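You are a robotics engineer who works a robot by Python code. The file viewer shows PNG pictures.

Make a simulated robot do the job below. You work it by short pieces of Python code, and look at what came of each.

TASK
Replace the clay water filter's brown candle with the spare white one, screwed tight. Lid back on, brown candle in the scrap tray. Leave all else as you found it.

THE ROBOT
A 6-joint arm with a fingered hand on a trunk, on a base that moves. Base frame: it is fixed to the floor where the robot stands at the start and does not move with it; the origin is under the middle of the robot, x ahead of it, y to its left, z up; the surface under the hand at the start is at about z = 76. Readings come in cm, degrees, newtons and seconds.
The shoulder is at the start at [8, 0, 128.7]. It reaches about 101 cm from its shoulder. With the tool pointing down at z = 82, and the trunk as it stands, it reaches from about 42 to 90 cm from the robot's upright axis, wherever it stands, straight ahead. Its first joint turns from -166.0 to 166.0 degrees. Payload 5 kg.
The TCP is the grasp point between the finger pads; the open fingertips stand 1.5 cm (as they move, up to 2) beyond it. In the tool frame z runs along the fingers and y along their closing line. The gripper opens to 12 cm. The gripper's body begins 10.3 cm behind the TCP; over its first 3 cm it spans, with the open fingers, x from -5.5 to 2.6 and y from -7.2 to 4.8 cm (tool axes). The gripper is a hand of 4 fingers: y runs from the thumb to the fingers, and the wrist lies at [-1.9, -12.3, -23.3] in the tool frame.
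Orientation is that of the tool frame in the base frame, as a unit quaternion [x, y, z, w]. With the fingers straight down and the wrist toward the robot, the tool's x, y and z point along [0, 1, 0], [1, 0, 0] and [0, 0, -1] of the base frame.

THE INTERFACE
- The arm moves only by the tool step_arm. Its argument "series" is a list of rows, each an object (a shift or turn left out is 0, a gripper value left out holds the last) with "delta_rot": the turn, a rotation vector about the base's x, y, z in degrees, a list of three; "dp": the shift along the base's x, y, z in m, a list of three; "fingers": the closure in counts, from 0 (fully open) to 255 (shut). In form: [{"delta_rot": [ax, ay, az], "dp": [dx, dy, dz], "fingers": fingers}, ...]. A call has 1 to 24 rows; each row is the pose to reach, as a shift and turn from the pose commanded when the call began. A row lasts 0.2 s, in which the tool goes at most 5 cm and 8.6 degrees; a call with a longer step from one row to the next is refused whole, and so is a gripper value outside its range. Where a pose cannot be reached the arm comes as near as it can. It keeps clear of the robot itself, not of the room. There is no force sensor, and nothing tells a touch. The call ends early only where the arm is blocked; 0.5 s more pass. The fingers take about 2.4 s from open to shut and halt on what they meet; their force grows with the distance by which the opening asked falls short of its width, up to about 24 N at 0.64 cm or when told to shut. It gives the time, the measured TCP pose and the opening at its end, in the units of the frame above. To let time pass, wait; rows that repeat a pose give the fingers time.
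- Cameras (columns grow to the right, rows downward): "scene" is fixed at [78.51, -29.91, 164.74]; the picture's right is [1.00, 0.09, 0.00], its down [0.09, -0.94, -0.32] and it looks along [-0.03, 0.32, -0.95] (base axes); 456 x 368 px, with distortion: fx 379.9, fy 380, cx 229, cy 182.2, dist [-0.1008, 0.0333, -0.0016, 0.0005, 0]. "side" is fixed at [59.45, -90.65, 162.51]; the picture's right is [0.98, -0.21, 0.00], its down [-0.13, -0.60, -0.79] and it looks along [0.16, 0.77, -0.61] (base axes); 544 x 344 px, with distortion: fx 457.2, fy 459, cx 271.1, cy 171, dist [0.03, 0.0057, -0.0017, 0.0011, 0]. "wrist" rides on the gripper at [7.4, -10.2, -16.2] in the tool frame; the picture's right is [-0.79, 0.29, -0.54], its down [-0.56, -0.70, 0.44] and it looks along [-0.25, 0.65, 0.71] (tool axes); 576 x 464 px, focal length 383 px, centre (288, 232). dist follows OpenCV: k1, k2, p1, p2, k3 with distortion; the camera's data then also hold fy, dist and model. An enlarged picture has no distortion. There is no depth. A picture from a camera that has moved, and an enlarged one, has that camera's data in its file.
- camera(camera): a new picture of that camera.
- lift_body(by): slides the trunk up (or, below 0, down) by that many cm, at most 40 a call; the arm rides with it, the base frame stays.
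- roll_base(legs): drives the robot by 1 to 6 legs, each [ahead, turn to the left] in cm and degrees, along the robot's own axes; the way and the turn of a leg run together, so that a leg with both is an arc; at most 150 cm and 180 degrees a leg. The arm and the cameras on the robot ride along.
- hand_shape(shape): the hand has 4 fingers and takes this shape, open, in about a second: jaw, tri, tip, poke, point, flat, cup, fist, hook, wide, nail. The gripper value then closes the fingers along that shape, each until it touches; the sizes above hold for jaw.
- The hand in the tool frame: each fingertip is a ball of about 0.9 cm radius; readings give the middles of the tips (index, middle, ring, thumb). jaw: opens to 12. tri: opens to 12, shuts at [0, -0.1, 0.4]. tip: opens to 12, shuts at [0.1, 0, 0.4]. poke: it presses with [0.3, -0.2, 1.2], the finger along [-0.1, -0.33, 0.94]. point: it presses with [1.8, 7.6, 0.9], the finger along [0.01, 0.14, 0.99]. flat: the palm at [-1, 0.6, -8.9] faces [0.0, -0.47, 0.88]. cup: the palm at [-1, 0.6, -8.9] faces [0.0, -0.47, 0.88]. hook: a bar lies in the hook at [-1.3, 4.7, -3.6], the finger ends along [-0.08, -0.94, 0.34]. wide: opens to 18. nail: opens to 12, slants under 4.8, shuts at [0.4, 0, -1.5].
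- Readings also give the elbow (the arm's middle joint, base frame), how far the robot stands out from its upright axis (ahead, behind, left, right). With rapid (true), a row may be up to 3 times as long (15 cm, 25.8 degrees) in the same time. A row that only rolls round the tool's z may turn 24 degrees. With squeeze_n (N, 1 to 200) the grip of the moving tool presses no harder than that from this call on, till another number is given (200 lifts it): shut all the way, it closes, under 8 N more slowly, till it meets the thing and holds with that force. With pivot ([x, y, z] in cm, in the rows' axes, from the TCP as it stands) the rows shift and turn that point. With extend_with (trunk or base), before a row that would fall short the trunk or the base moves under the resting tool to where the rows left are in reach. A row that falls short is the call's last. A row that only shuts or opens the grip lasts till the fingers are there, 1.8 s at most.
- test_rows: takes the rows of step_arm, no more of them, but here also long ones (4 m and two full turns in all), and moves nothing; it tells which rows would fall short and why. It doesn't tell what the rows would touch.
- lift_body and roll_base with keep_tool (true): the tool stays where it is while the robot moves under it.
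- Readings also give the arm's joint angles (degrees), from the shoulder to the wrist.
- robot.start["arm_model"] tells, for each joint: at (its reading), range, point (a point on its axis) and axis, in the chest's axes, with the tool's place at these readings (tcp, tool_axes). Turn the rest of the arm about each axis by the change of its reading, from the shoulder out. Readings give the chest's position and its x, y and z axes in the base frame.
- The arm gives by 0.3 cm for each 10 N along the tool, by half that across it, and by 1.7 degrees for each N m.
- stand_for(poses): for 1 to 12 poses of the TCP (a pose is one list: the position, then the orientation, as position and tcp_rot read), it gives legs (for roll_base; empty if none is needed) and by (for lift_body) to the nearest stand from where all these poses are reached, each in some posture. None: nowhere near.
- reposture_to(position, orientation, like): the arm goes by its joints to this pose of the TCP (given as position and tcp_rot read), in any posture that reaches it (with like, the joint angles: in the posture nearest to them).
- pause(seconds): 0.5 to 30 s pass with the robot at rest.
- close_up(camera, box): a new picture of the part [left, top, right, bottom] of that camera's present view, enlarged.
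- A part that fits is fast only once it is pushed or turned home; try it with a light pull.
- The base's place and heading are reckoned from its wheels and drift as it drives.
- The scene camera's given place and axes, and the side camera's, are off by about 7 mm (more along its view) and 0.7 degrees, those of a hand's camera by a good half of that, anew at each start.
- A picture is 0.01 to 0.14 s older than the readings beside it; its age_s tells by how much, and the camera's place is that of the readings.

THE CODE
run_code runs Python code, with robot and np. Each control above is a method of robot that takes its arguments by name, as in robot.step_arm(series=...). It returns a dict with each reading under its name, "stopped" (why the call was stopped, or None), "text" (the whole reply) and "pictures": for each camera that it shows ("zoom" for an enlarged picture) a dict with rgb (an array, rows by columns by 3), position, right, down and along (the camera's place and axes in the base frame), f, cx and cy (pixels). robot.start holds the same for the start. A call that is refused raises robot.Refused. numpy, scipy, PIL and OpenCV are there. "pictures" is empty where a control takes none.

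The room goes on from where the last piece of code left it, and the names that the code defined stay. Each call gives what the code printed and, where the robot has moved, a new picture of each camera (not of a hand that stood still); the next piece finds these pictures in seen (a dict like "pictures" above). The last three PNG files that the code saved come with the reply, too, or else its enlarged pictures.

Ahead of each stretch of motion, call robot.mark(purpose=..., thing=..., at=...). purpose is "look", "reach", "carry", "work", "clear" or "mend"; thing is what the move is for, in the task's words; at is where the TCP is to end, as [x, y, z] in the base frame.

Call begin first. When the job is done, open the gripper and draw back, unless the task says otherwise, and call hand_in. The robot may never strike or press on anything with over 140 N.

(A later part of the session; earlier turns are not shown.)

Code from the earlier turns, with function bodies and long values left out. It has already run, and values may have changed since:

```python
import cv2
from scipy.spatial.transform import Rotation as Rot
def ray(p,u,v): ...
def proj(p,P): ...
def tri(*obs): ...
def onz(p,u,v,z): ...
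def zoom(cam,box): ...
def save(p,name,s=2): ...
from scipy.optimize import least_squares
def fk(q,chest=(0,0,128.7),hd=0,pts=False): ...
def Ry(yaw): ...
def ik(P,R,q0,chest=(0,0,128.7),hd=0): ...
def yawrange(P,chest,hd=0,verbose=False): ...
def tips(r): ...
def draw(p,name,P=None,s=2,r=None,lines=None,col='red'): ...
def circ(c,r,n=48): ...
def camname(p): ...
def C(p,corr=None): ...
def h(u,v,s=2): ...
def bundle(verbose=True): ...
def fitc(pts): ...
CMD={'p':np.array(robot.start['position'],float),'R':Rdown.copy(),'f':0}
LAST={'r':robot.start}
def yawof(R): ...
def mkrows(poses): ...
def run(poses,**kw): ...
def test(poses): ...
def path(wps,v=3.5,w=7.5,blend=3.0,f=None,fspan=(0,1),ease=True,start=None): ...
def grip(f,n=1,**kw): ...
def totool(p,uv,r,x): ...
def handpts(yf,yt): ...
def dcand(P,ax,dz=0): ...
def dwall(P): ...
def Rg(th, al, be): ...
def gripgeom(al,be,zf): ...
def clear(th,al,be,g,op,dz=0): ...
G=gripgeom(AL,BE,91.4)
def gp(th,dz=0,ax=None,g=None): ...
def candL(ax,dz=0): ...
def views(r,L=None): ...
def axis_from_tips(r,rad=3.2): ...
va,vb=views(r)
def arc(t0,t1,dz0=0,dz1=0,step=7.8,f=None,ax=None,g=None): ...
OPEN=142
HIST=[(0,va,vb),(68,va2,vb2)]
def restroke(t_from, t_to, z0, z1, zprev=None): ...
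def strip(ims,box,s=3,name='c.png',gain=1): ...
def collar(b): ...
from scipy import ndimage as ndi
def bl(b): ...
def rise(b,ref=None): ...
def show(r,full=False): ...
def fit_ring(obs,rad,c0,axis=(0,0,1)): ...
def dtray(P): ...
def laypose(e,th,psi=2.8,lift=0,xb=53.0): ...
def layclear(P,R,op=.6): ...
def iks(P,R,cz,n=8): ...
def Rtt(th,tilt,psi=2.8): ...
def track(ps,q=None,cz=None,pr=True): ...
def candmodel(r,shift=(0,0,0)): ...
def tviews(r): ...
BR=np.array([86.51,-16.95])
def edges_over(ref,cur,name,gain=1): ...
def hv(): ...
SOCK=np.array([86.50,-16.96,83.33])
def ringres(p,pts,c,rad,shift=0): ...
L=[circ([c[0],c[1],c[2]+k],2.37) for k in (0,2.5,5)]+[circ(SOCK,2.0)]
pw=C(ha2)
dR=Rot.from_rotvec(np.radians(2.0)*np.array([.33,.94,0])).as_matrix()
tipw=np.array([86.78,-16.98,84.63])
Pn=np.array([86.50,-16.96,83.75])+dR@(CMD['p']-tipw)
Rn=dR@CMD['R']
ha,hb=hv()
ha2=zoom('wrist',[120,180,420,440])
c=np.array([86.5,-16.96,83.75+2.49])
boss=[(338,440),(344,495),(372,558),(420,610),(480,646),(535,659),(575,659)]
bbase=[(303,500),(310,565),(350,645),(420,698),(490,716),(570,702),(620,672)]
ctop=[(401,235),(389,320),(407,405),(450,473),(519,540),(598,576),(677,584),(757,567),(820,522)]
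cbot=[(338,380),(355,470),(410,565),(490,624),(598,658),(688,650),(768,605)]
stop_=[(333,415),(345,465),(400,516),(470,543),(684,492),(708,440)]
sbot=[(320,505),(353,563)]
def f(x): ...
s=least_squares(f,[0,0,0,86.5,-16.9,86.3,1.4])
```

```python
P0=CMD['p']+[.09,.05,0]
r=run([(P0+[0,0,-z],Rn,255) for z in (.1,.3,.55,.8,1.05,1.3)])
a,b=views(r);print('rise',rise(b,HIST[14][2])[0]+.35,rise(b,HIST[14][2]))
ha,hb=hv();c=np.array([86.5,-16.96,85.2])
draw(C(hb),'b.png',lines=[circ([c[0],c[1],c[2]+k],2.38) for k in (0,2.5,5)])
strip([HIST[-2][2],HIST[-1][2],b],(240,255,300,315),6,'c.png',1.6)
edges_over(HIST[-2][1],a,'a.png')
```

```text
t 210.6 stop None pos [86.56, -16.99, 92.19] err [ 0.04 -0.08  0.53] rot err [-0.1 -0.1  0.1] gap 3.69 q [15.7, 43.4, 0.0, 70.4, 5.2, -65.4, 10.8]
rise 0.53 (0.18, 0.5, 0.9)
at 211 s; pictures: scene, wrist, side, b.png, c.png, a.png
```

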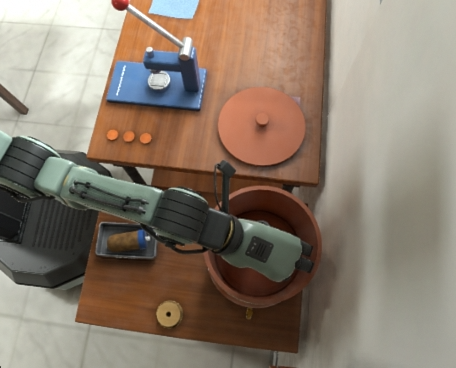

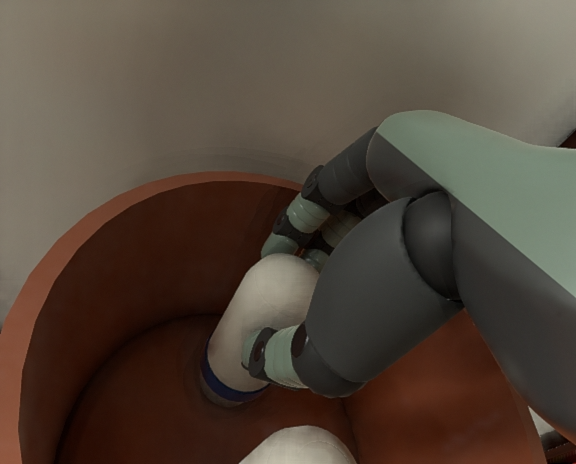

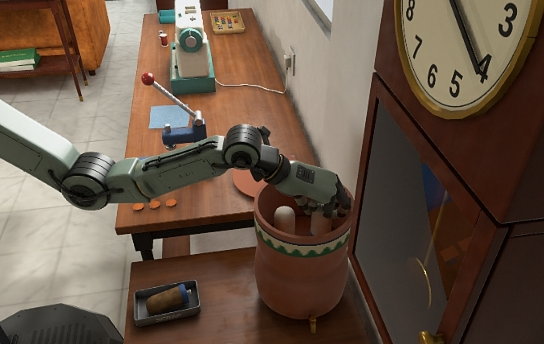

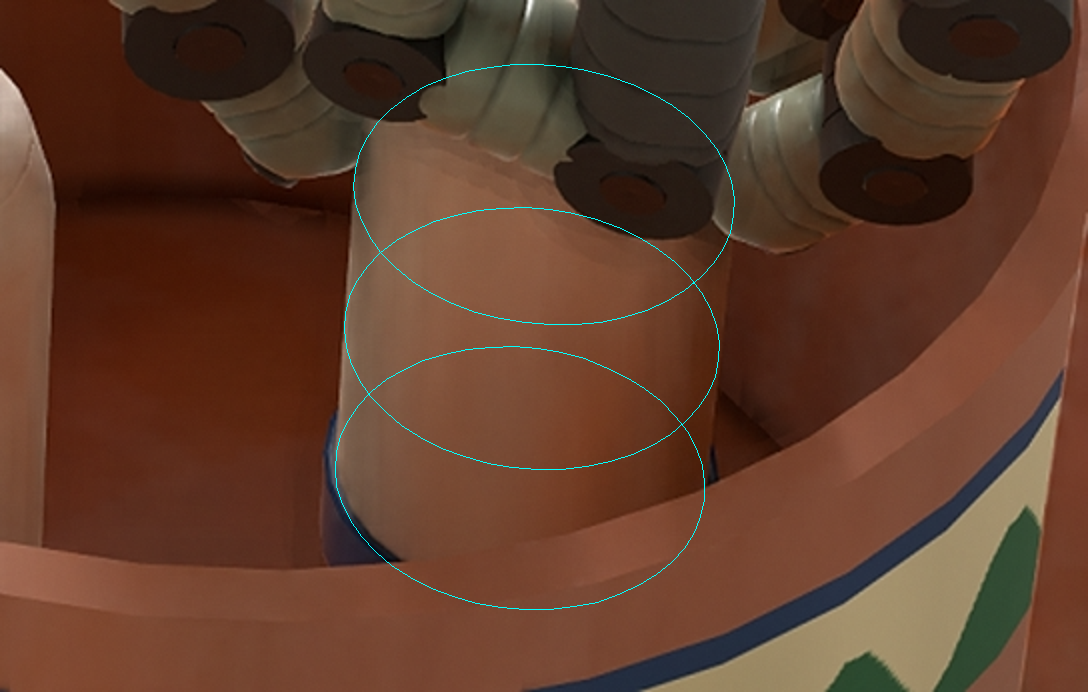

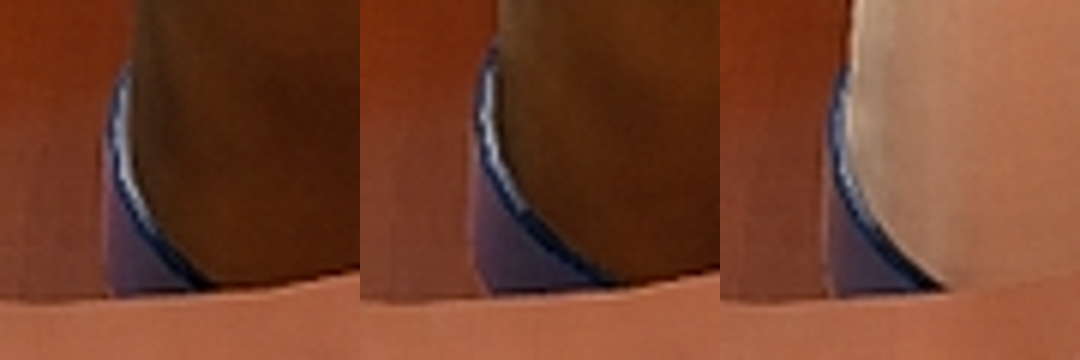

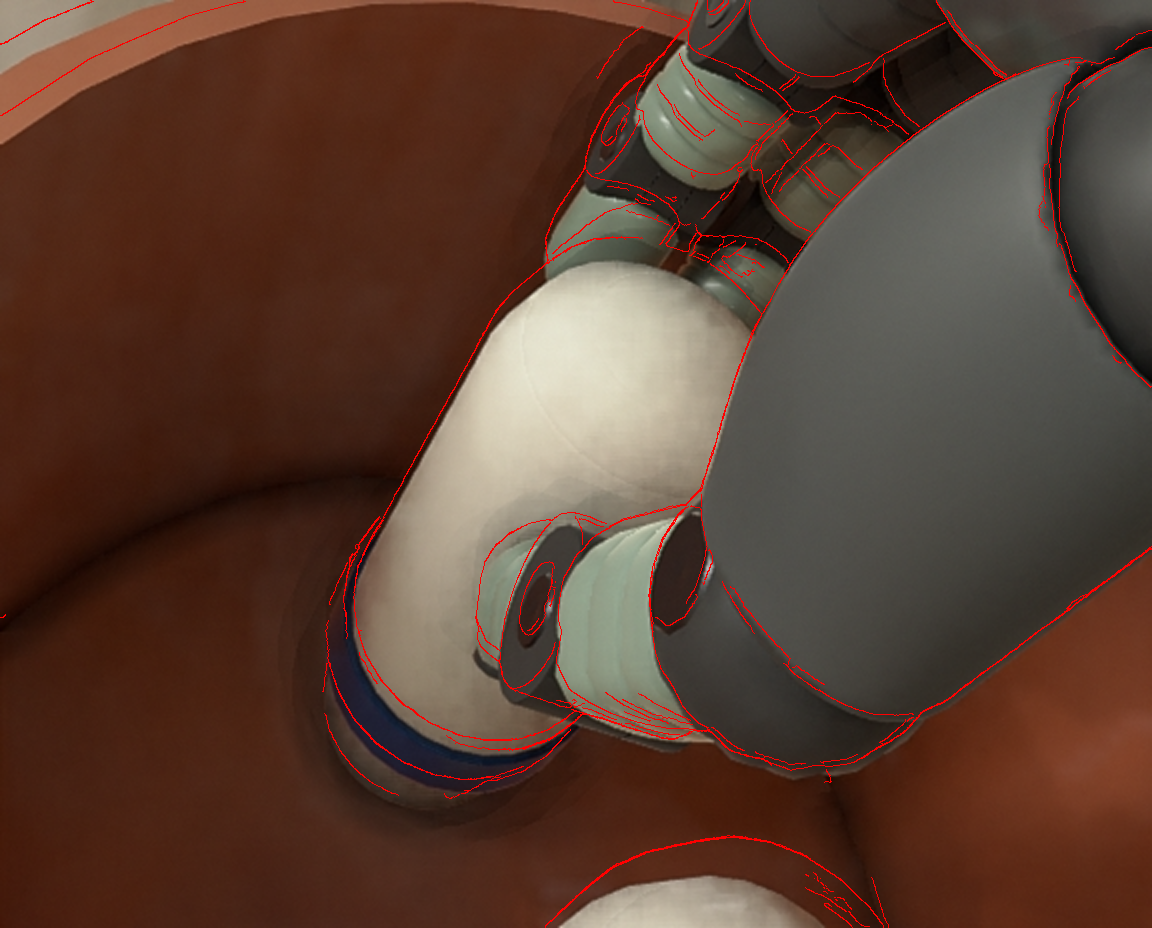

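```python
robot.mark(purpose='work',thing='spare white candle',at=[float(x) for x in gp(-90,.5)[0].round(1)])
def turn_about(ang,dz=0,step=7,f=255,ax=None):
    ax=np.r_[BR if ax is None else ax,0];P,R=CMD['p'].copy(),CMD['R'].copy()
    n=int(np.ceil(abs(ang)/step+1.0));w=np.ones(n);w[0]=.5;w[-1]=.5;s=np.cumsum(w)/w.sum();out=[]
    for x in s:
        Z=Rot.from_euler('z',ang*x,degrees=True).as_matrix();out.append((ax+Z@(P-ax)+[0,0,dz*x],Z@R,f))
    return out
ps=turn_about(-66,.15,6.5);test(ps)
r=run(ps)
a1,b1=views(r);print('rise',rise(b1,HIST[14][2]))
P0=CMD['p'].copy()
r=run([(P0+[0,0,z],CMD['R'],255) for z in (.4,.8)])
a2,b2=views(r);print('rise',rise(b2,HIST[14][2]))
strip([b,b1,b2],(240,255,300,315),6,'c.png',1.6)
```

```text
every row is in reach
fingertips at the last pose, as now bent (base frame): [[87.8, -19.6, 92.0], [85.5, -19.8, 91.5], [81.5, -15.3, 98.5], [86.5, -13.9, 91.0]]
t 213.4 stop None pos [86.6, -16.94, 92.1] err [0.05 0.01 0.29] rot err [-0.  -0.2 -0.4] gap 3.8 q [0.9, 59.6, 0.0, 37.7, -46.7, -83.4, 91.8]
rise (0.16, 0.5, 0.88)
t 213.9 stop None pos [86.77, -17.0, 92.21] err [ 0.22 -0.05 -0.4 ] rot err [ 0.1  0.2 -0.2] gap 3.75 q [0.9, 59.4, 0.0, 38.7, -46.4, -84.1, 91.0]
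rise (0.16, 0.5, 0.89)
at 214 s; pictures: scene, wrist, side, a.png, b.png, c.png
```

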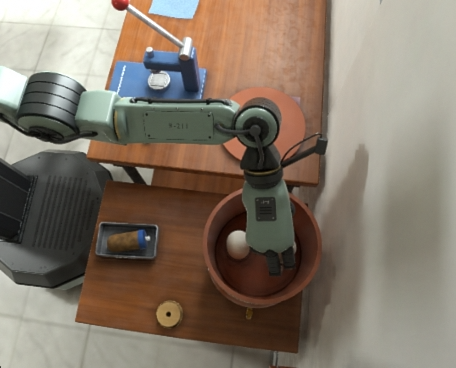

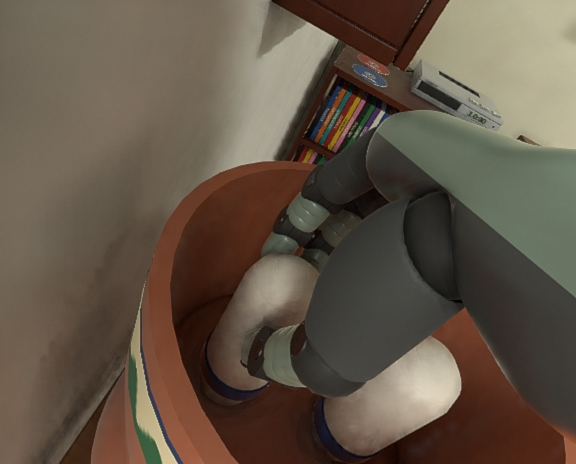

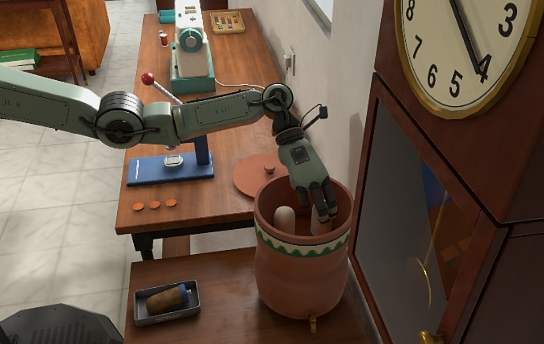

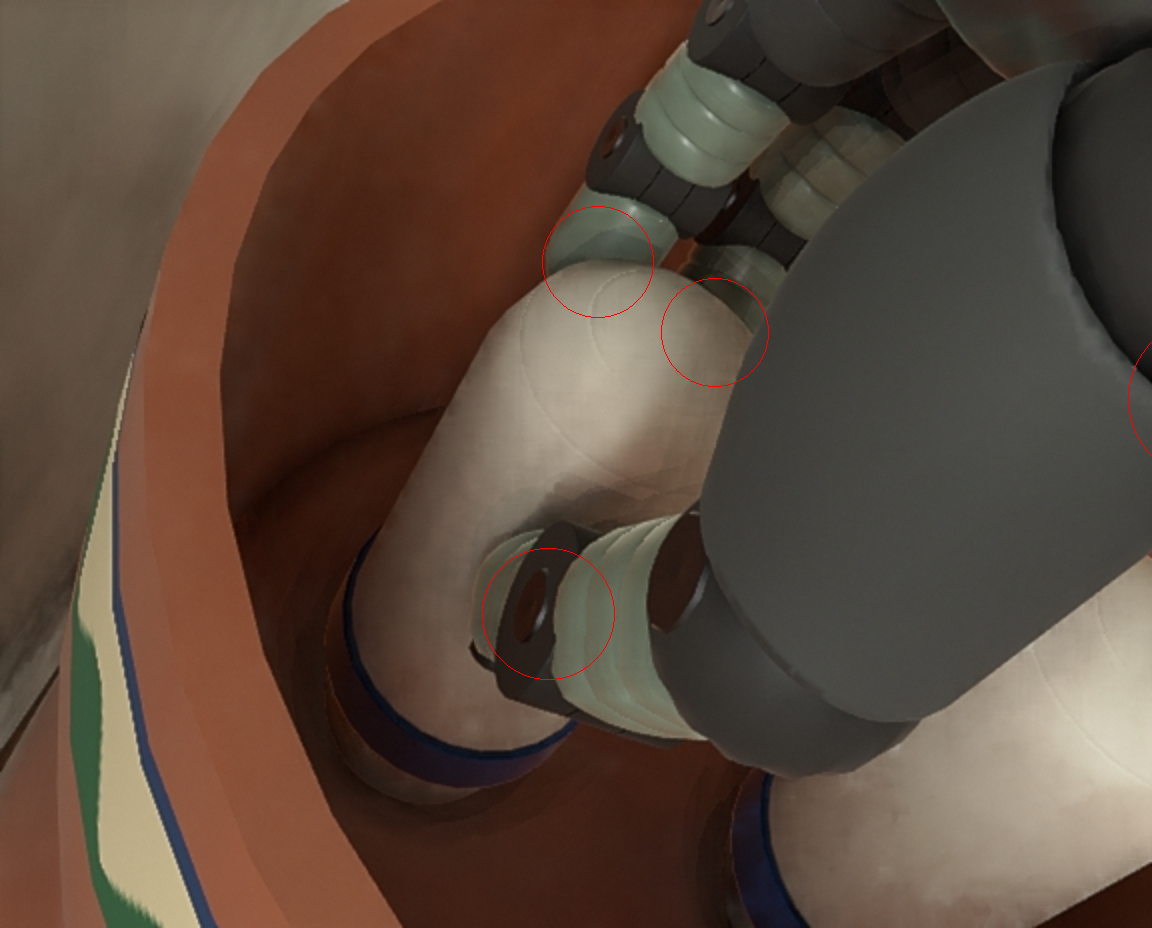

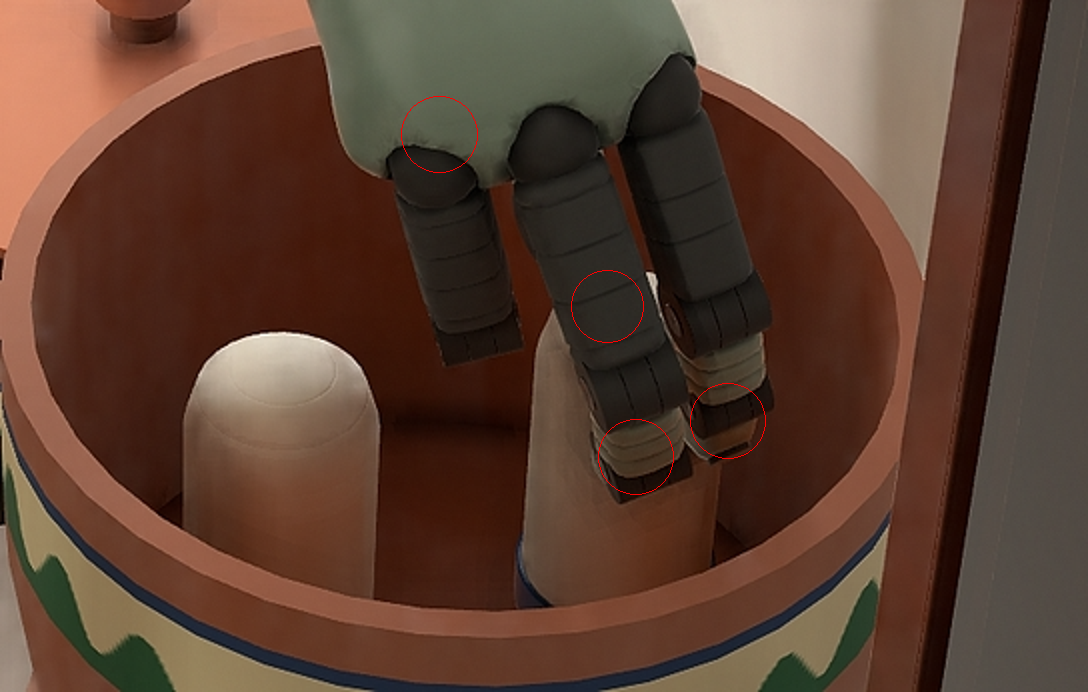

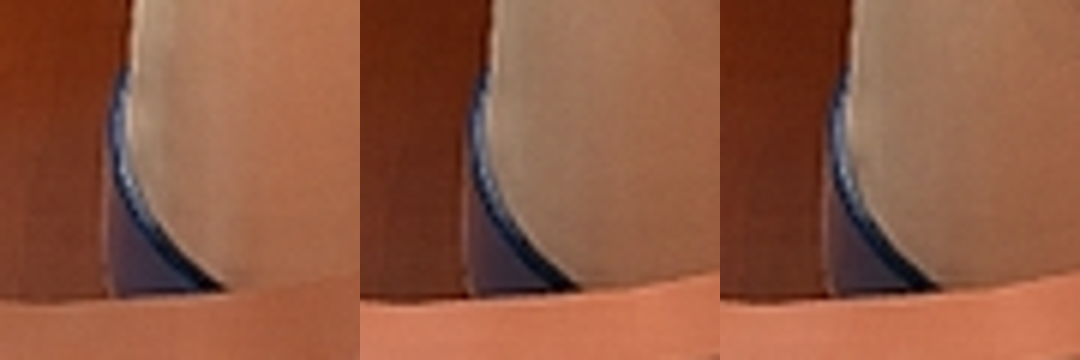

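```python
BR=np.array([86.54,-16.92])
REFW=b1;TOT=66;WH_H=[(66,a1,b1,None)]
def qshow(r): LAST['r']=r
def screw_stroke(t_prev,zprev,z,t0=-21,t1=-92):
    global show
    keep=show;show=qshow
    try:
        r=grip(OPEN)
        if not r['stopped']: r=run(arc(t_prev,t0,zprev,z,step=8.0,f=OPEN))
        if not r['stopped']: r=grip(255)
        a0=zoom('wrist',[120,180,420,440])
        show=keep
        if not r['stopped']: r=run(arc(t0,t1,z,z-.05,step=7.9))
    finally: show=keep
    return r,a0
def rise2(b,ref):
    A=bl(ref);B=bl(b);best=[]
    yy,xx=np.mgrid[262:298,254:272].astype(float)
    for dy in np.arange(-11,6,.25):
        m=(yy-dy)<301
        for dx in np.arange(-1.5,1.6,.5):
            s=ndi.map_coordinates(B,[yy-dy,xx+dx],order=1);best.append((np.corrcoef(s[m],A[262:298,254:272][m])[0,1],dy,dx))
    c,dy,dx=max(best);return round(float(dy)/15.5,2),float(dx),round(float(c),2)
tp_,zp_=-88,CMD['p'][2]-G[2]
for k in range(5):
    z=.5-TOT/360*.15
    r,a0=screw_stroke(tp_,zp_,z);tp_,zp_=-92,z-.05;TOT+=71
    a,b=views(r);WH_H.append((TOT,a,b,a0));print('>>>',TOT,rise2(b,REFW))
    ey=np.degrees(Rot.from_matrix(Rot.from_quat(r['tcp_rot']).as_matrix()@CMD['R'].T).as_rotvec())[2]
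    if r['stopped'] or abs(ey)>.7: break
strip([x[2] for x in WH_H],(240,255,300,315),4,'c.png',1.6)
```

```text
t 221.6 stop None pos [86.67, -16.89, 91.6] err [ 0.09 -0.09 -0.05] rot err [0.3 0.  0.1] gap 3.99 q [-0.1, 64.8, 0.0, 25.3, -49.8, -82.2, 100.2]
>>> 137 (-0.03, 0.0, 0.97)
t 229.3 stop None pos [86.72, -17.01, 91.66] err [ 0.14 -0.21  0.04] rot err [ 0.1 -0.5  0.1] gap 3.78 q [-0.1, 63.3, 0.0, 28.3, -49.8, -82.7, 99.3]
>>> 208 (-0.05, 0.0, 0.98)
t 236.8 stop None pos [86.64, -16.91, 91.66] err [ 0.06 -0.11  0.07] rot err [ 0.3 -0.2 -0.1] gap 3.86 q [-0.1, 63.9, 0.0, 27.1, -49.7, -82.7, 99.7]
>>> 279 (-0.1, 0.0, 0.98)
t 244.8 stop None pos [86.73, -16.83, 91.59] err [ 0.15 -0.03  0.03] rot err [ 0.2 -0.1  0.2] gap 3.84 q [-0.1, 64.7, 0.0, 25.3, -49.9, -82.0, 100.3]
>>> 350 (-0.15, 0.0, 0.97)
t 252.6 stop None pos [86.74, -16.91, 91.46] err [ 0.16 -0.11 -0.07] rot err [ 0.  -0.2  0.2] gap 3.82 q [-0.1, 64.2, 0.0, 26.2, -50.0, -82.3, 100.1]
>>> 421 (-0.18, 0.0, 0.97)
at 253 s; pictures: scene, wrist, side, a.png, b.png, c.png
```

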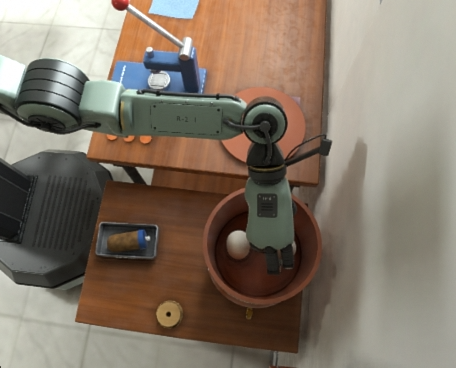

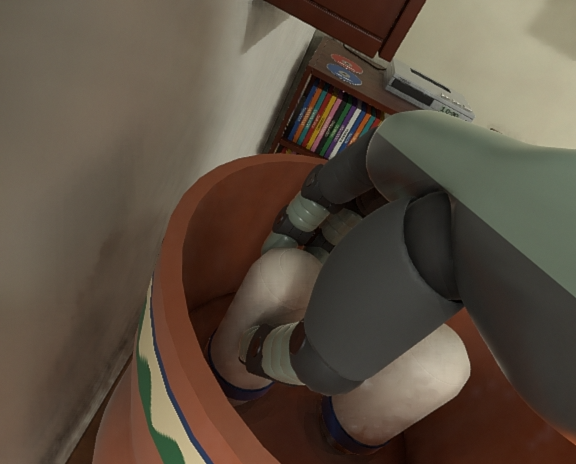

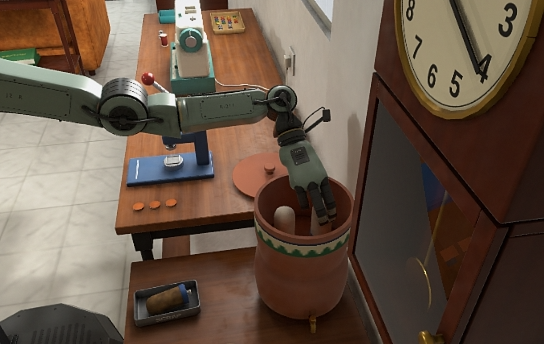

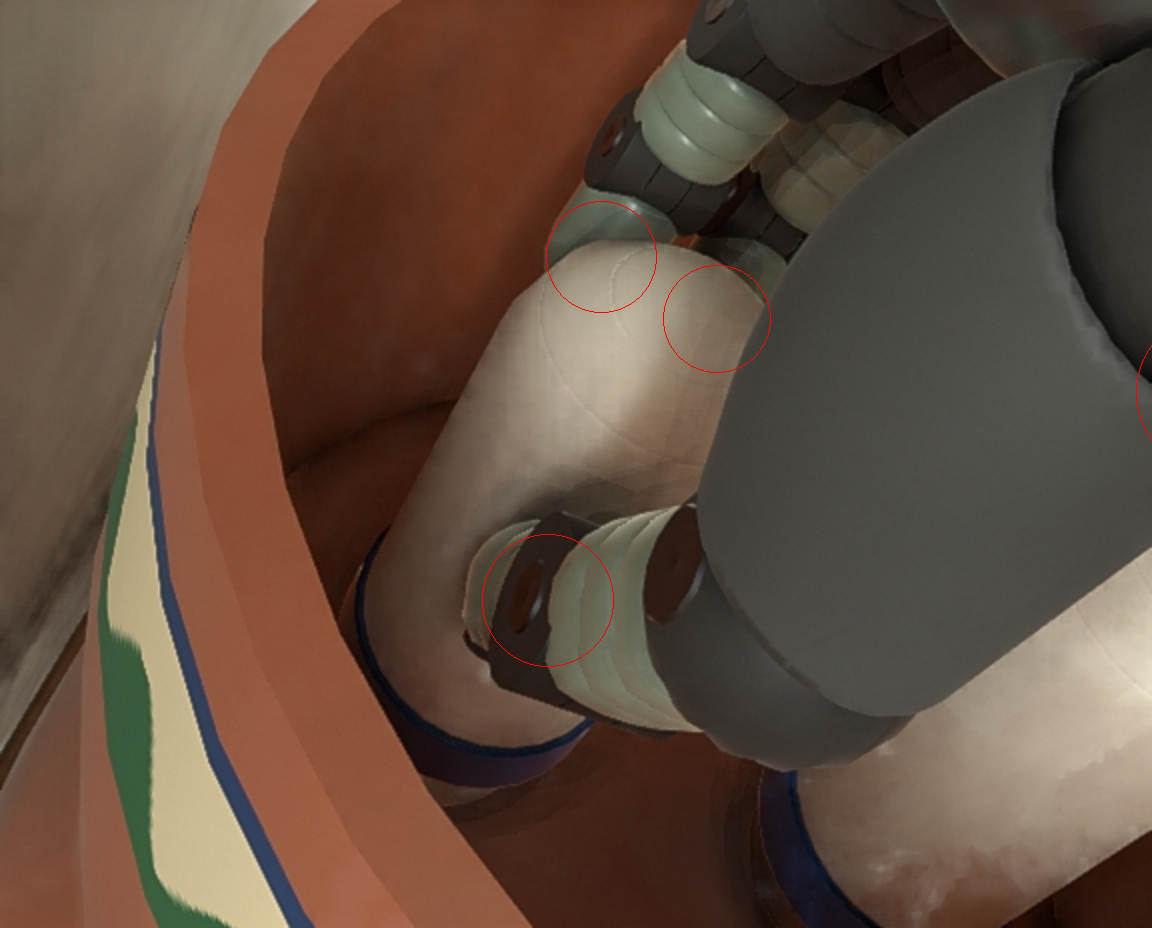

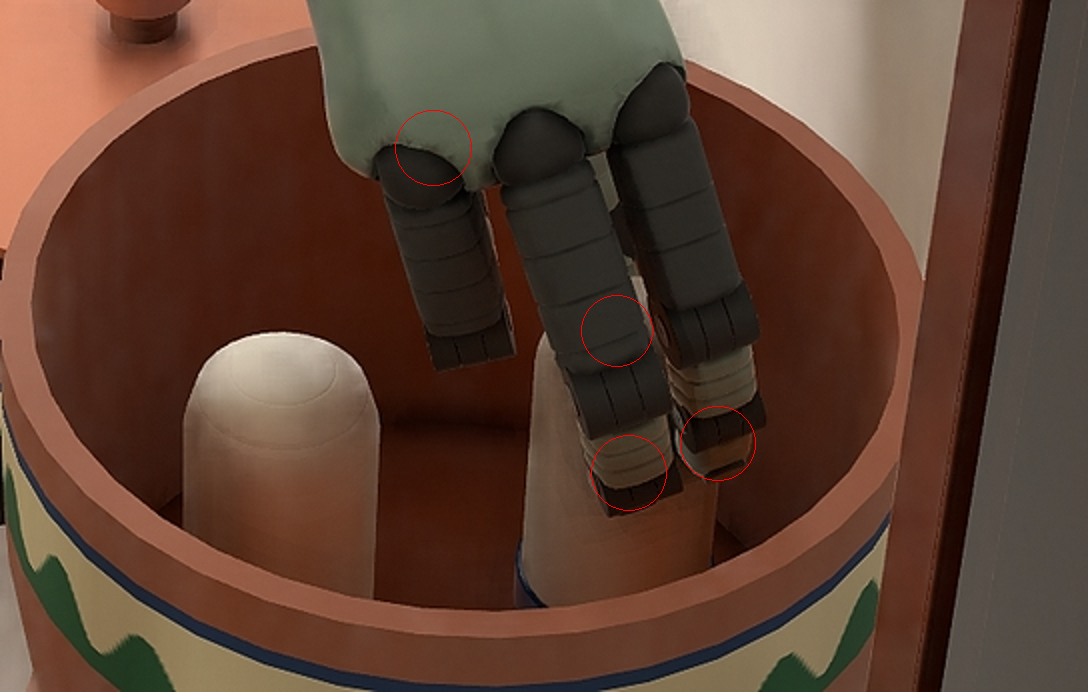

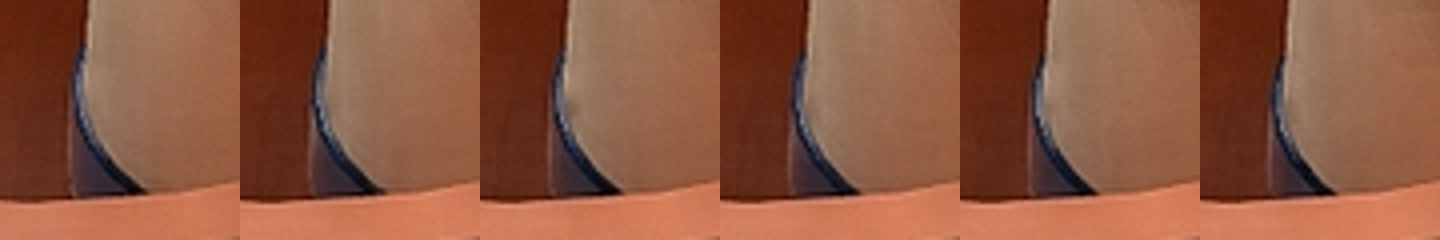

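```python
for k in range(9):
    z=max(.5-TOT/360*.15,0)
    r,a0=screw_stroke(tp_,zp_,z);tp_,zp_=-92,z-.05;TOT+=71
    a,b=views(r);WH_H.append((TOT,a,b,a0));print('>>>',TOT,rise2(b,REFW),rise(b,vb),r['fingertips'])
    ey=np.degrees(Rot.from_matrix(Rot.from_quat(r['tcp_rot']).as_matrix()@CMD['R'].T).as_rotvec())[2]
    if r['stopped'] or abs(ey)>.7: break
strip([x[2] for x in WH_H[-5:]]+[vb],(240,255,300,315),4,'c.png',1.6)
```

```text
t 260.2 stop None pos [86.59, -16.82, 91.44] err [ 0.01 -0.02 -0.06] rot err [ 0.  -0.3  0.1] gap 3.85 q [-0.1, 63.7, 0.0, 27.2, -49.9, -82.5, 99.9]
>>> 492 (-0.21, 0.0, 0.96) (0.31, 0.5, 0.77) [[1.18, 2.93, 0.52], [-1.08, 3.01, 0.48], [-3.29, -0.49, -7.78], [0.03, -2.96, 0.25]]
t 268.0 stop None pos [86.68, -16.93, 91.43] err [ 0.1  -0.13 -0.04] rot err [ 0.2 -0.3  0.3] gap 3.94 q [0.0, 63.6, 0.0, 27.4, -49.7, -82.4, 99.4]
>>> 563 (-0.24, 0.0, 0.97) (0.29, 0.5, 0.77) [[1.18, 2.82, 0.55], [-1.24, 2.92, 0.41], [-3.28, -0.53, -7.81], [0.04, -2.98, 0.31]]
t 275.9 stop None pos [86.68, -16.92, 91.43] err [ 0.1  -0.12 -0.01] rot err [ 0.2 -0.1 -0.1] gap 3.79 q [-0.1, 64.5, 0.0, 25.4, -49.9, -82.1, 100.5]
>>> 634 (-0.29, 0.0, 0.97) (0.24, 0.5, 0.76) [[1.11, 2.91, 0.43], [-1.21, 3.05, 0.5], [-3.38, -0.51, -7.74], [-0.08, -2.92, 0.31]]
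t 283.5 stop None pos [86.83, -16.93, 91.43] err [ 0.25 -0.13  0.01] rot err [-0.1 -0.1  0. ] gap 3.85 q [-0.1, 65.1, 0.0, 24.2, -50.1, -81.6, 101.0]
>>> 705 (-0.29, -0.5, 0.97) (0.23, 0.5, 0.77) [[1.19, 2.85, 0.54], [-1.16, 3.01, 0.52], [-3.31, -0.65, -7.78], [0.15, -2.74, 0.32]]
t 291.0 stop None pos [86.62, -16.9, 91.4] err [ 0.04 -0.1   0.01] rot err [0.1 0.  0. ] gap 3.79 q [0.0, 64.5, 0.0, 25.5, -49.8, -81.9, 100.2]
>>> 776 (-0.35, 0.0, 0.98) (0.21, 0.5, 0.75) [[1.15, 2.72, 0.42], [-1.19, 3.04, 0.56], [-3.25, -0.48, -7.77], [0.15, -2.98, 0.35]]
t 298.9 stop None pos [86.74, -16.97, 91.22] err [ 0.16 -0.17 -0.14] rot err [ 0.  -0.2  0.1] gap 3.67 q [-0.1, 64.7, 0.0, 24.9, -50.0, -81.7, 100.7]
>>> 847 (-0.39, -0.5, 0.97) (0.23, 0.5, 0.78) [[1.19, 2.77, 0.47], [-1.1, 2.91, 0.46], [-3.31, -0.55, -7.8], [0.1, -2.94, 0.31]]
t 306.7 stop None pos [86.68, -16.83, 91.28] err [ 0.1  -0.03 -0.05] rot err [-0.1  0.  -0.1] gap 4.02 q [-0.1, 64.7, 0.0, 24.9, -50.1, -81.9, 100.8]
>>> 918 (-0.39, -0.5, 0.97) (0.16, 0.5, 0.78) [[1.18, 2.89, 0.52], [-1.09, 2.95, 0.44], [-3.37, -0.55, -7.75], [0.11, -2.86, 0.36]]
t 314.6 stop None pos [86.64, -16.93, 91.34] err [ 0.06 -0.13  0.04] rot err [ 0.3 -0.1  0.1] gap 3.81 q [0.0, 64.2, 0.0, 26.0, -49.7, -82.0, 100.2]
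>>> 989 (-0.4, -0.5, 0.98) (0.11, 0.5, 0.78) [[1.18, 2.71, 0.53], [-1.09, 3.0, 0.45], [-3.31, -0.58, -7.81], [0.06, -2.79, 0.33]]
t 322.6 stop None pos [86.71, -16.91, 91.17] err [ 0.13 -0.11 -0.1 ] rot err [ 0.4 -0.3 -0.1] gap 3.84 q [0.0, 64.0, 0.0, 26.3, -49.7, -82.0, 100.4]
>>> 1060 (-0.47, -0.5, 0.97) (0.08, 0.5, 0.79) [[1.15, 2.79, 0.47], [-1.15, 2.85, 0.52], [-3.23, -0.5, -7.77], [0.13, -2.95, 0.32]]
at 323 s; pictures: scene, wrist, side, a.png, b.png, c.png
```

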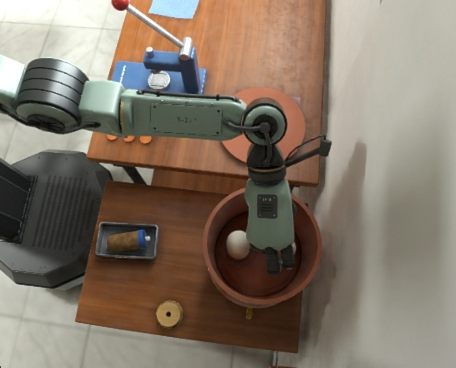

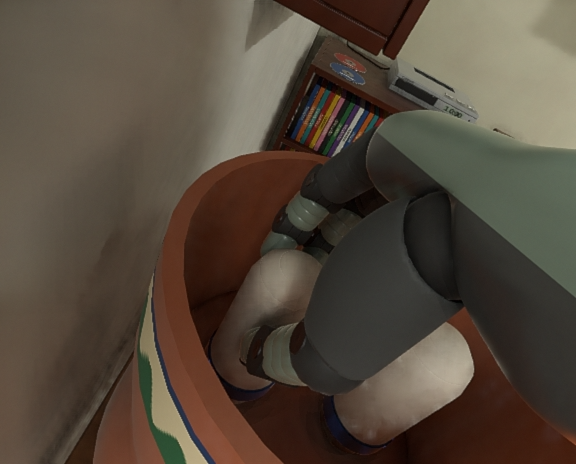

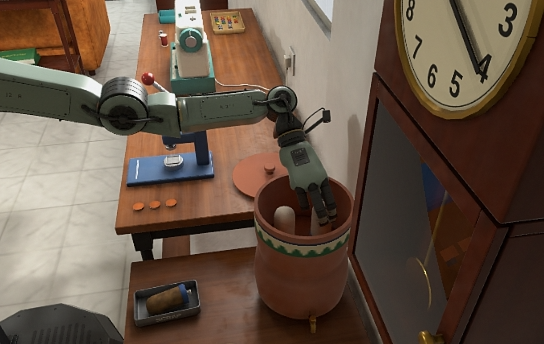

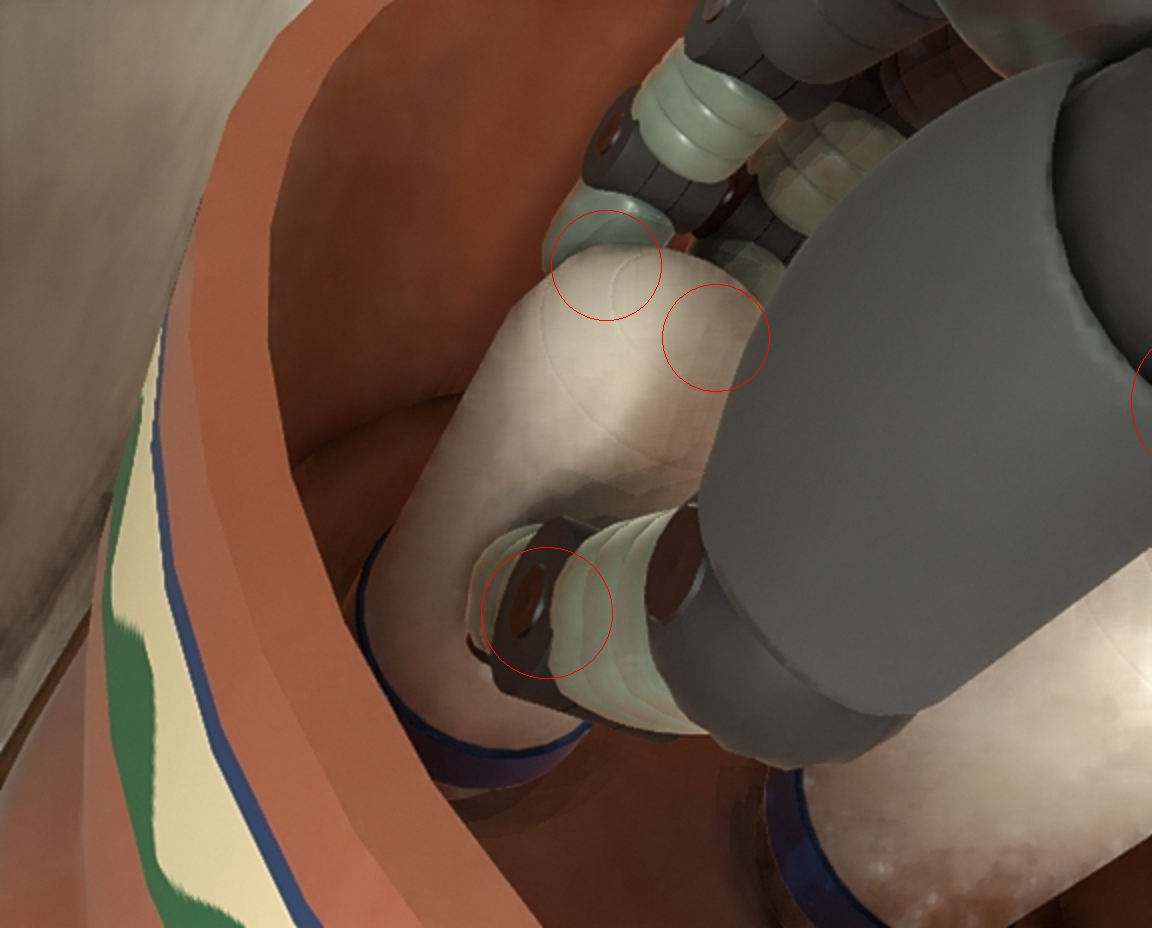

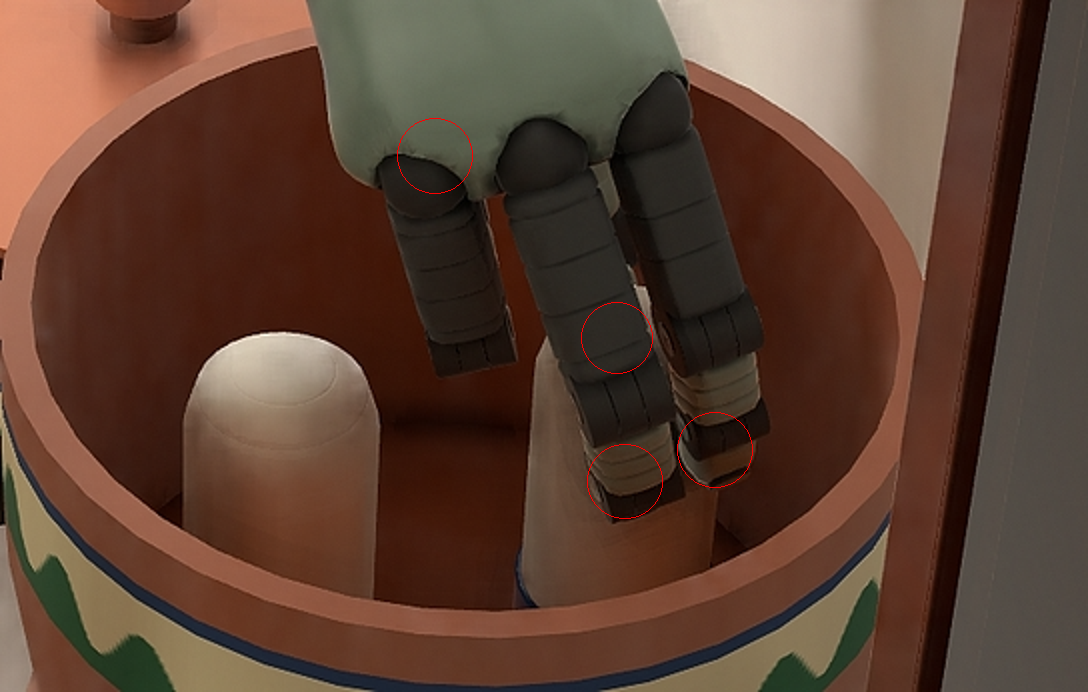

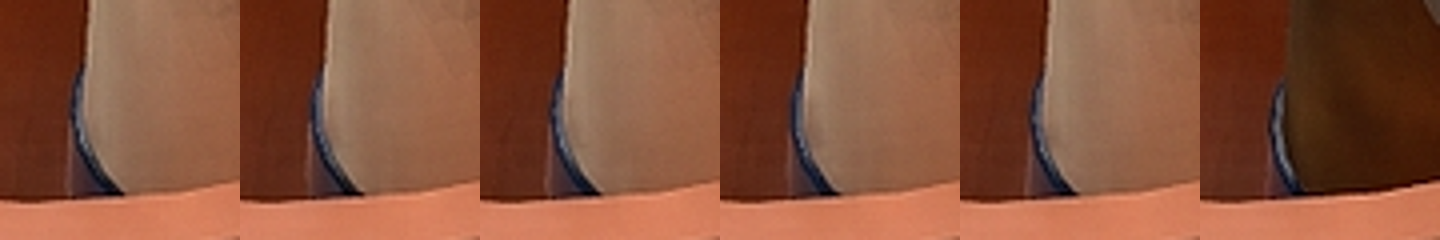

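```python
for k in range(4):
    z=max(.5-TOT/360*.15,0)
    r,a0=screw_stroke(tp_,zp_,z);tp_,zp_=-92,z-.05;TOT+=71
    a,b=views(r);WH_H.append((TOT,a,b,a0));print('>>>',TOT,rise2(b,REFW),rise(b,vb),r['fingertips'])
    ey=np.degrees(Rot.from_matrix(Rot.from_quat(r['tcp_rot']).as_matrix()@CMD['R'].T).as_rotvec())[2]
    if r['stopped'] or abs(ey)>.45: break
strip([x[2] for x in WH_H[-5:]]+[vb],(240,255,300,315),4,'c.png',1.6)
edges_over(WH_H[14][1],a,'a.png')
strip([x[1] for x in WH_H[-4:]],(140,70,370,420),2,'b.png',1.3)
```

```text
t 330.4 stop None pos [86.8, -16.79, 91.35] err [0.22 0.01 0.11] rot err [0.1 0.1 0.1] gap 3.62 q [-0.1, 64.5, 0.0, 25.2, -49.9, -81.9, 100.4]
>>> 1131 (-0.48, -0.5, 0.98) (0.03, 0.5, 0.79) [[1.15, 2.75, 0.5], [-1.05, 3.01, 0.52], [-3.3, -0.48, -7.65], [0.01, -3.02, 0.41]]
t 338.6 stop None pos [86.68, -16.87, 91.27] err [ 0.1  -0.07  0.06] rot err [ 0.2 -0.4  0.2] gap 3.92 q [0.0, 63.8, 0.0, 26.6, -49.8, -81.9, 100.1]
>>> 1202 (-0.48, -0.5, 0.96) (0.03, 0.5, 0.77) [[1.08, 2.81, 0.4], [-1.15, 3.0, 0.39], [-3.39, -0.45, -7.78], [0.01, -2.94, 0.29]]
t 346.4 stop None pos [86.76, -16.9, 91.13] err [ 0.18 -0.1  -0.05] rot err [ 0.3 -0.4 -0. ] gap 3.75 q [-0.1, 64.4, 0.0, 25.2, -50.0, -81.7, 100.9]
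>>> 1273 (-0.5, -0.5, 0.97) (0.02, 0.5, 0.75) [[1.21, 2.8, 0.52], [-1.22, 2.9, 0.47], [-3.25, -0.5, -7.66], [0.08, -2.9, 0.24]]
t 354.2 stop None pos [86.74, -16.93, 91.15] err [ 0.16 -0.13 -0.03] rot err [ 0.1 -0.1  0.1] gap 3.76 q [-0.1, 64.2, 0.0, 25.6, -49.9, -81.8, 100.6]
>>> 1344 (-0.56, -0.5, 0.96) (-0.05, 0.5, 0.77) [[1.22, 2.82, 0.54], [-1.17, 3.09, 0.39], [-3.3, -0.48, -7.78], [0.12, -2.88, 0.31]]
at 354 s; pictures: scene, wrist, side, c.png, a.png, b.png
```

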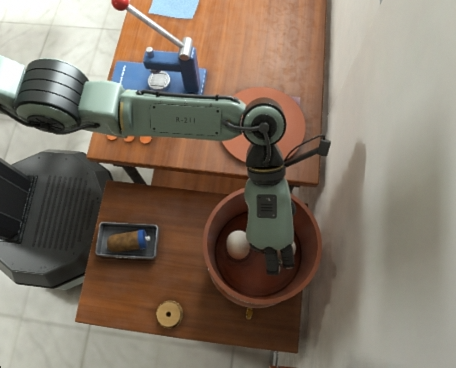

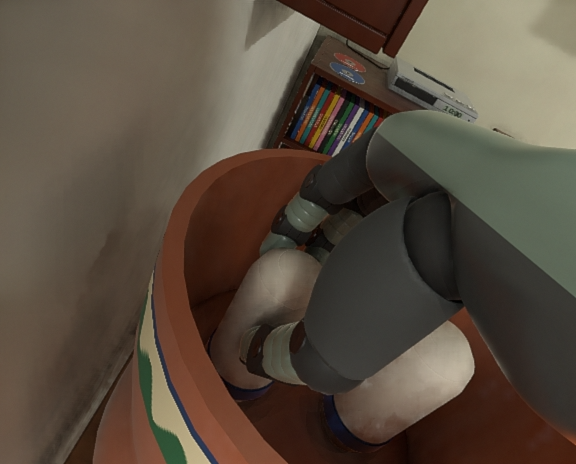

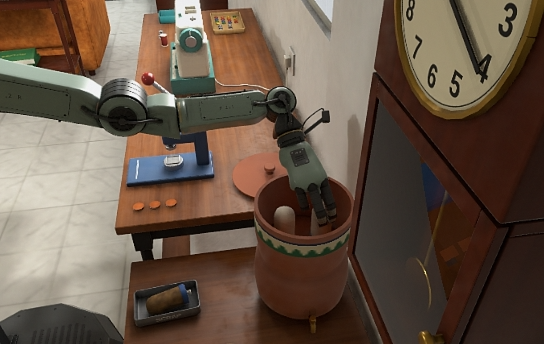

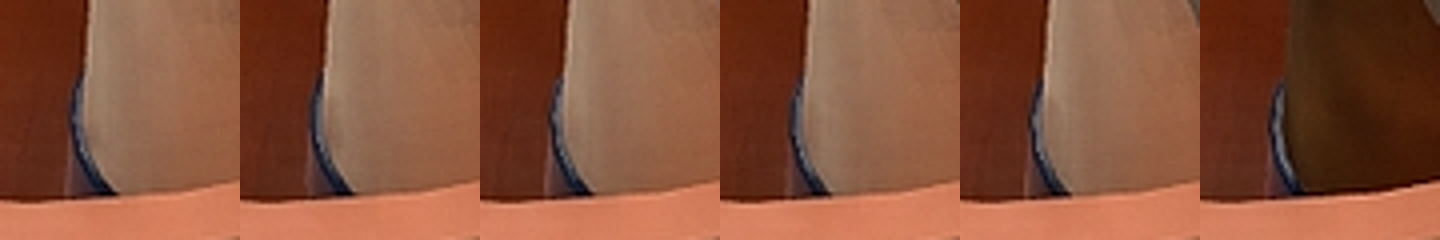

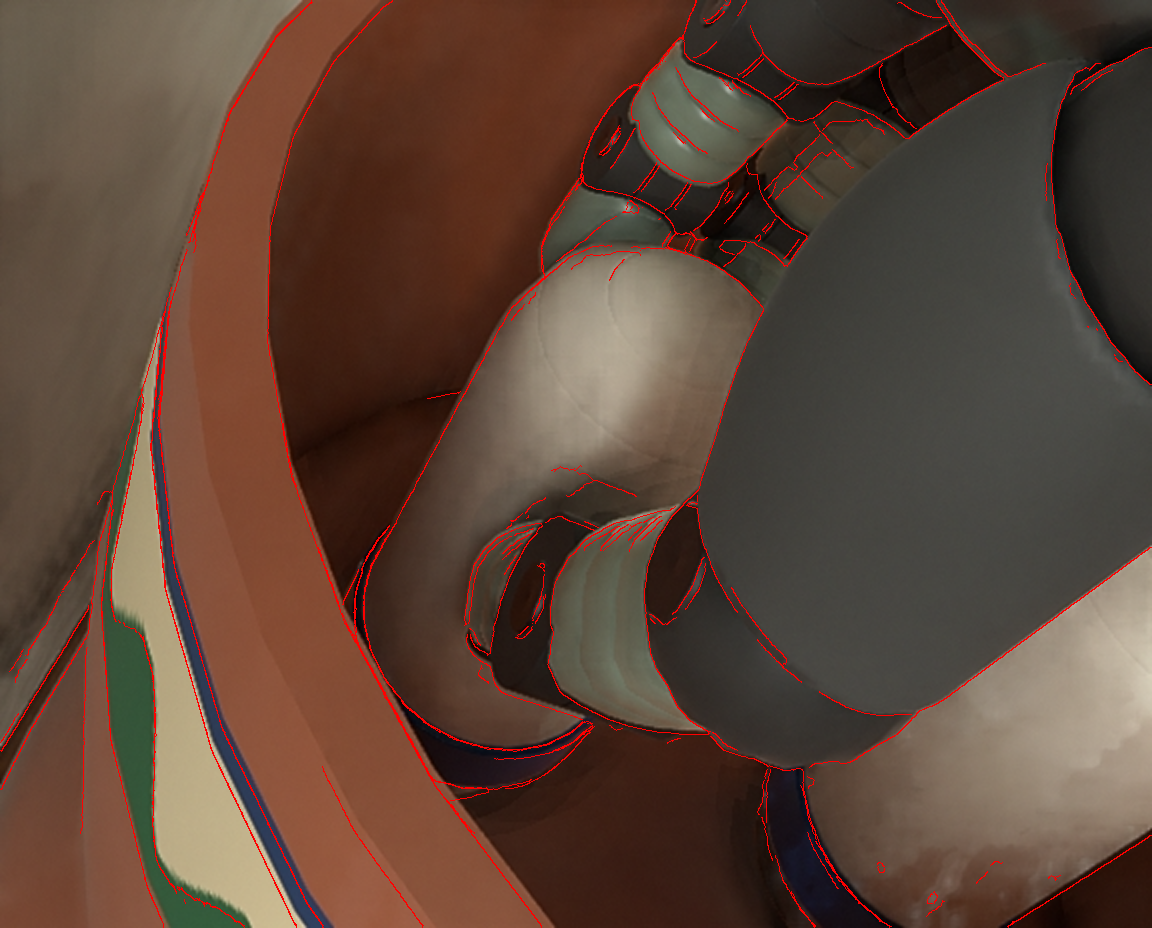

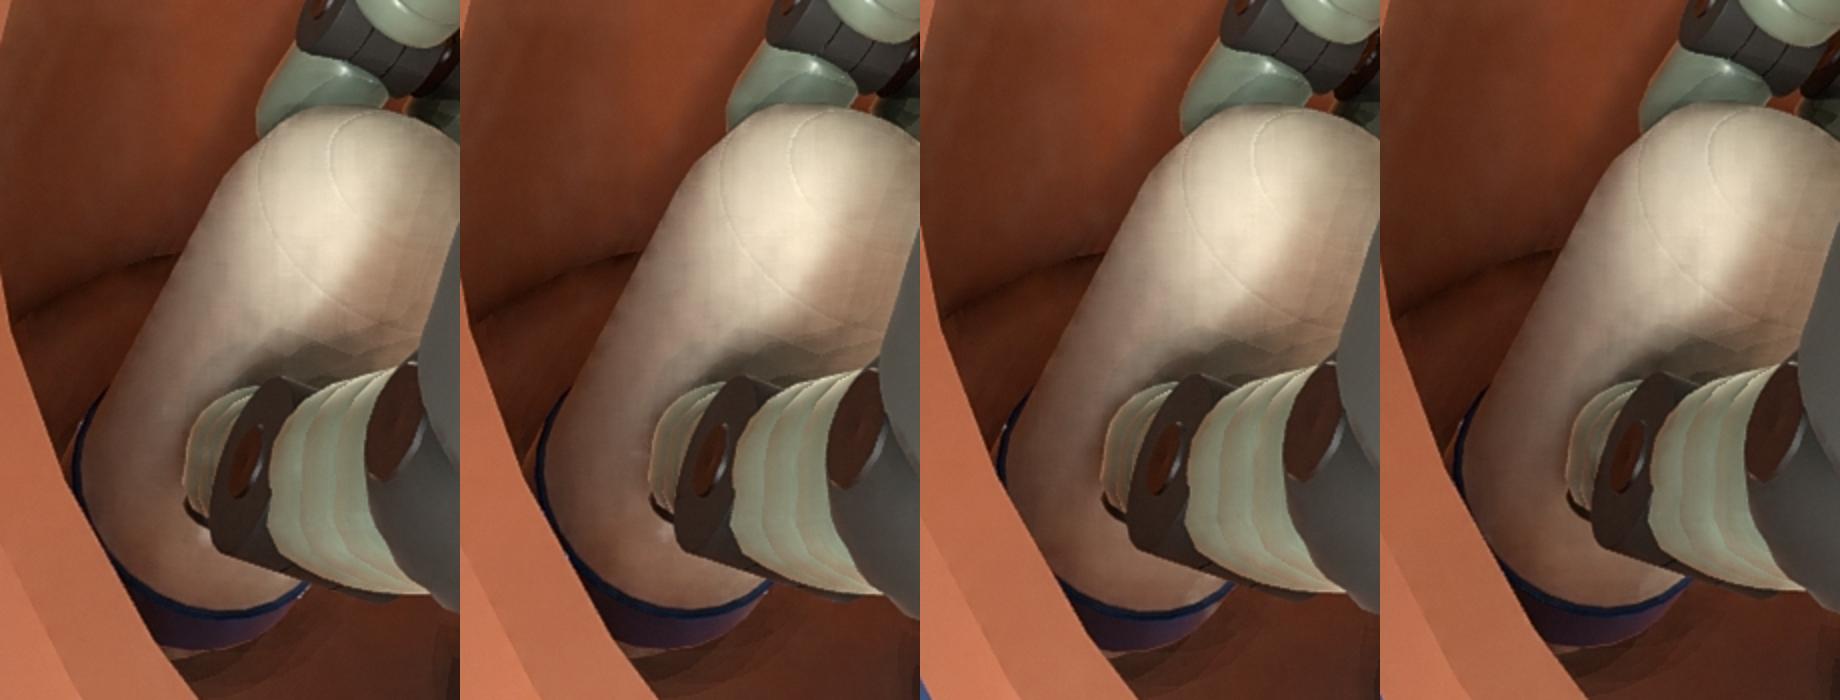

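```python
wref=seen['wrist']
def bgshift(w,ref):
    A=cv2.cvtColor(ref['rgb'],cv2.COLOR_RGB2GRAY)[50:110,300:400];B=cv2.cvtColor(w['rgb'],cv2.COLOR_RGB2GRAY)[30:130,270:430]
    A=cv2.resize(A,None,fx=4,fy=4,interpolation=cv2.INTER_CUBIC);B=cv2.resize(B,None,fx=4,fy=4,interpolation=cv2.INTER_CUBIC)
    m=cv2.matchTemplate(B,A,cv2.TM_CCOEFF_NORMED);_,c,_,l=cv2.minMaxLoc(m);return l[0]/4-30,l[1]/4-20,round(c,2)
def one():
    global tp_,zp_,TOT
    r,a0=screw_stroke(tp_,zp_,0);tp_,zp_=-92,-.05;TOT+=71
    w=robot.camera(camera='wrist')['pictures']['wrist']
    a,b=views(r);WH_H.append((TOT,a,b,a0));print('>>>',TOT,rise2(b,REFW),rise(b,vb),r['fingertips'],'bg',bgshift(w,wref))
    edges_over(WH_H[18][1],a,'a.png')
    strip([WH_H[-2][3],WH_H[-2][1],a0,a],(140,70,370,420),2,'c.png',1.3)
one()
```

```text
t 362.3 stop None pos [86.82, -16.85, 91.09] err [ 0.24 -0.05 -0.09] rot err [ 0.2 -0.3  0.3] gap 3.78 q [-0.1, 64.0, 0.0, 26.1, -49.8, -81.8, 100.3]
>>> 1415 (-0.61, -0.5, 0.97) (-0.08, 0.5, 0.78) [[1.22, 2.85, 0.52], [-1.14, 3.01, 0.5], [-3.36, -0.48, -7.79], [-0.03, -2.84, 0.28]] bg (-0.75, 0.0, 0.97)
at 362 s; pictures: scene, wrist, side, b.png, a.png, c.png
```

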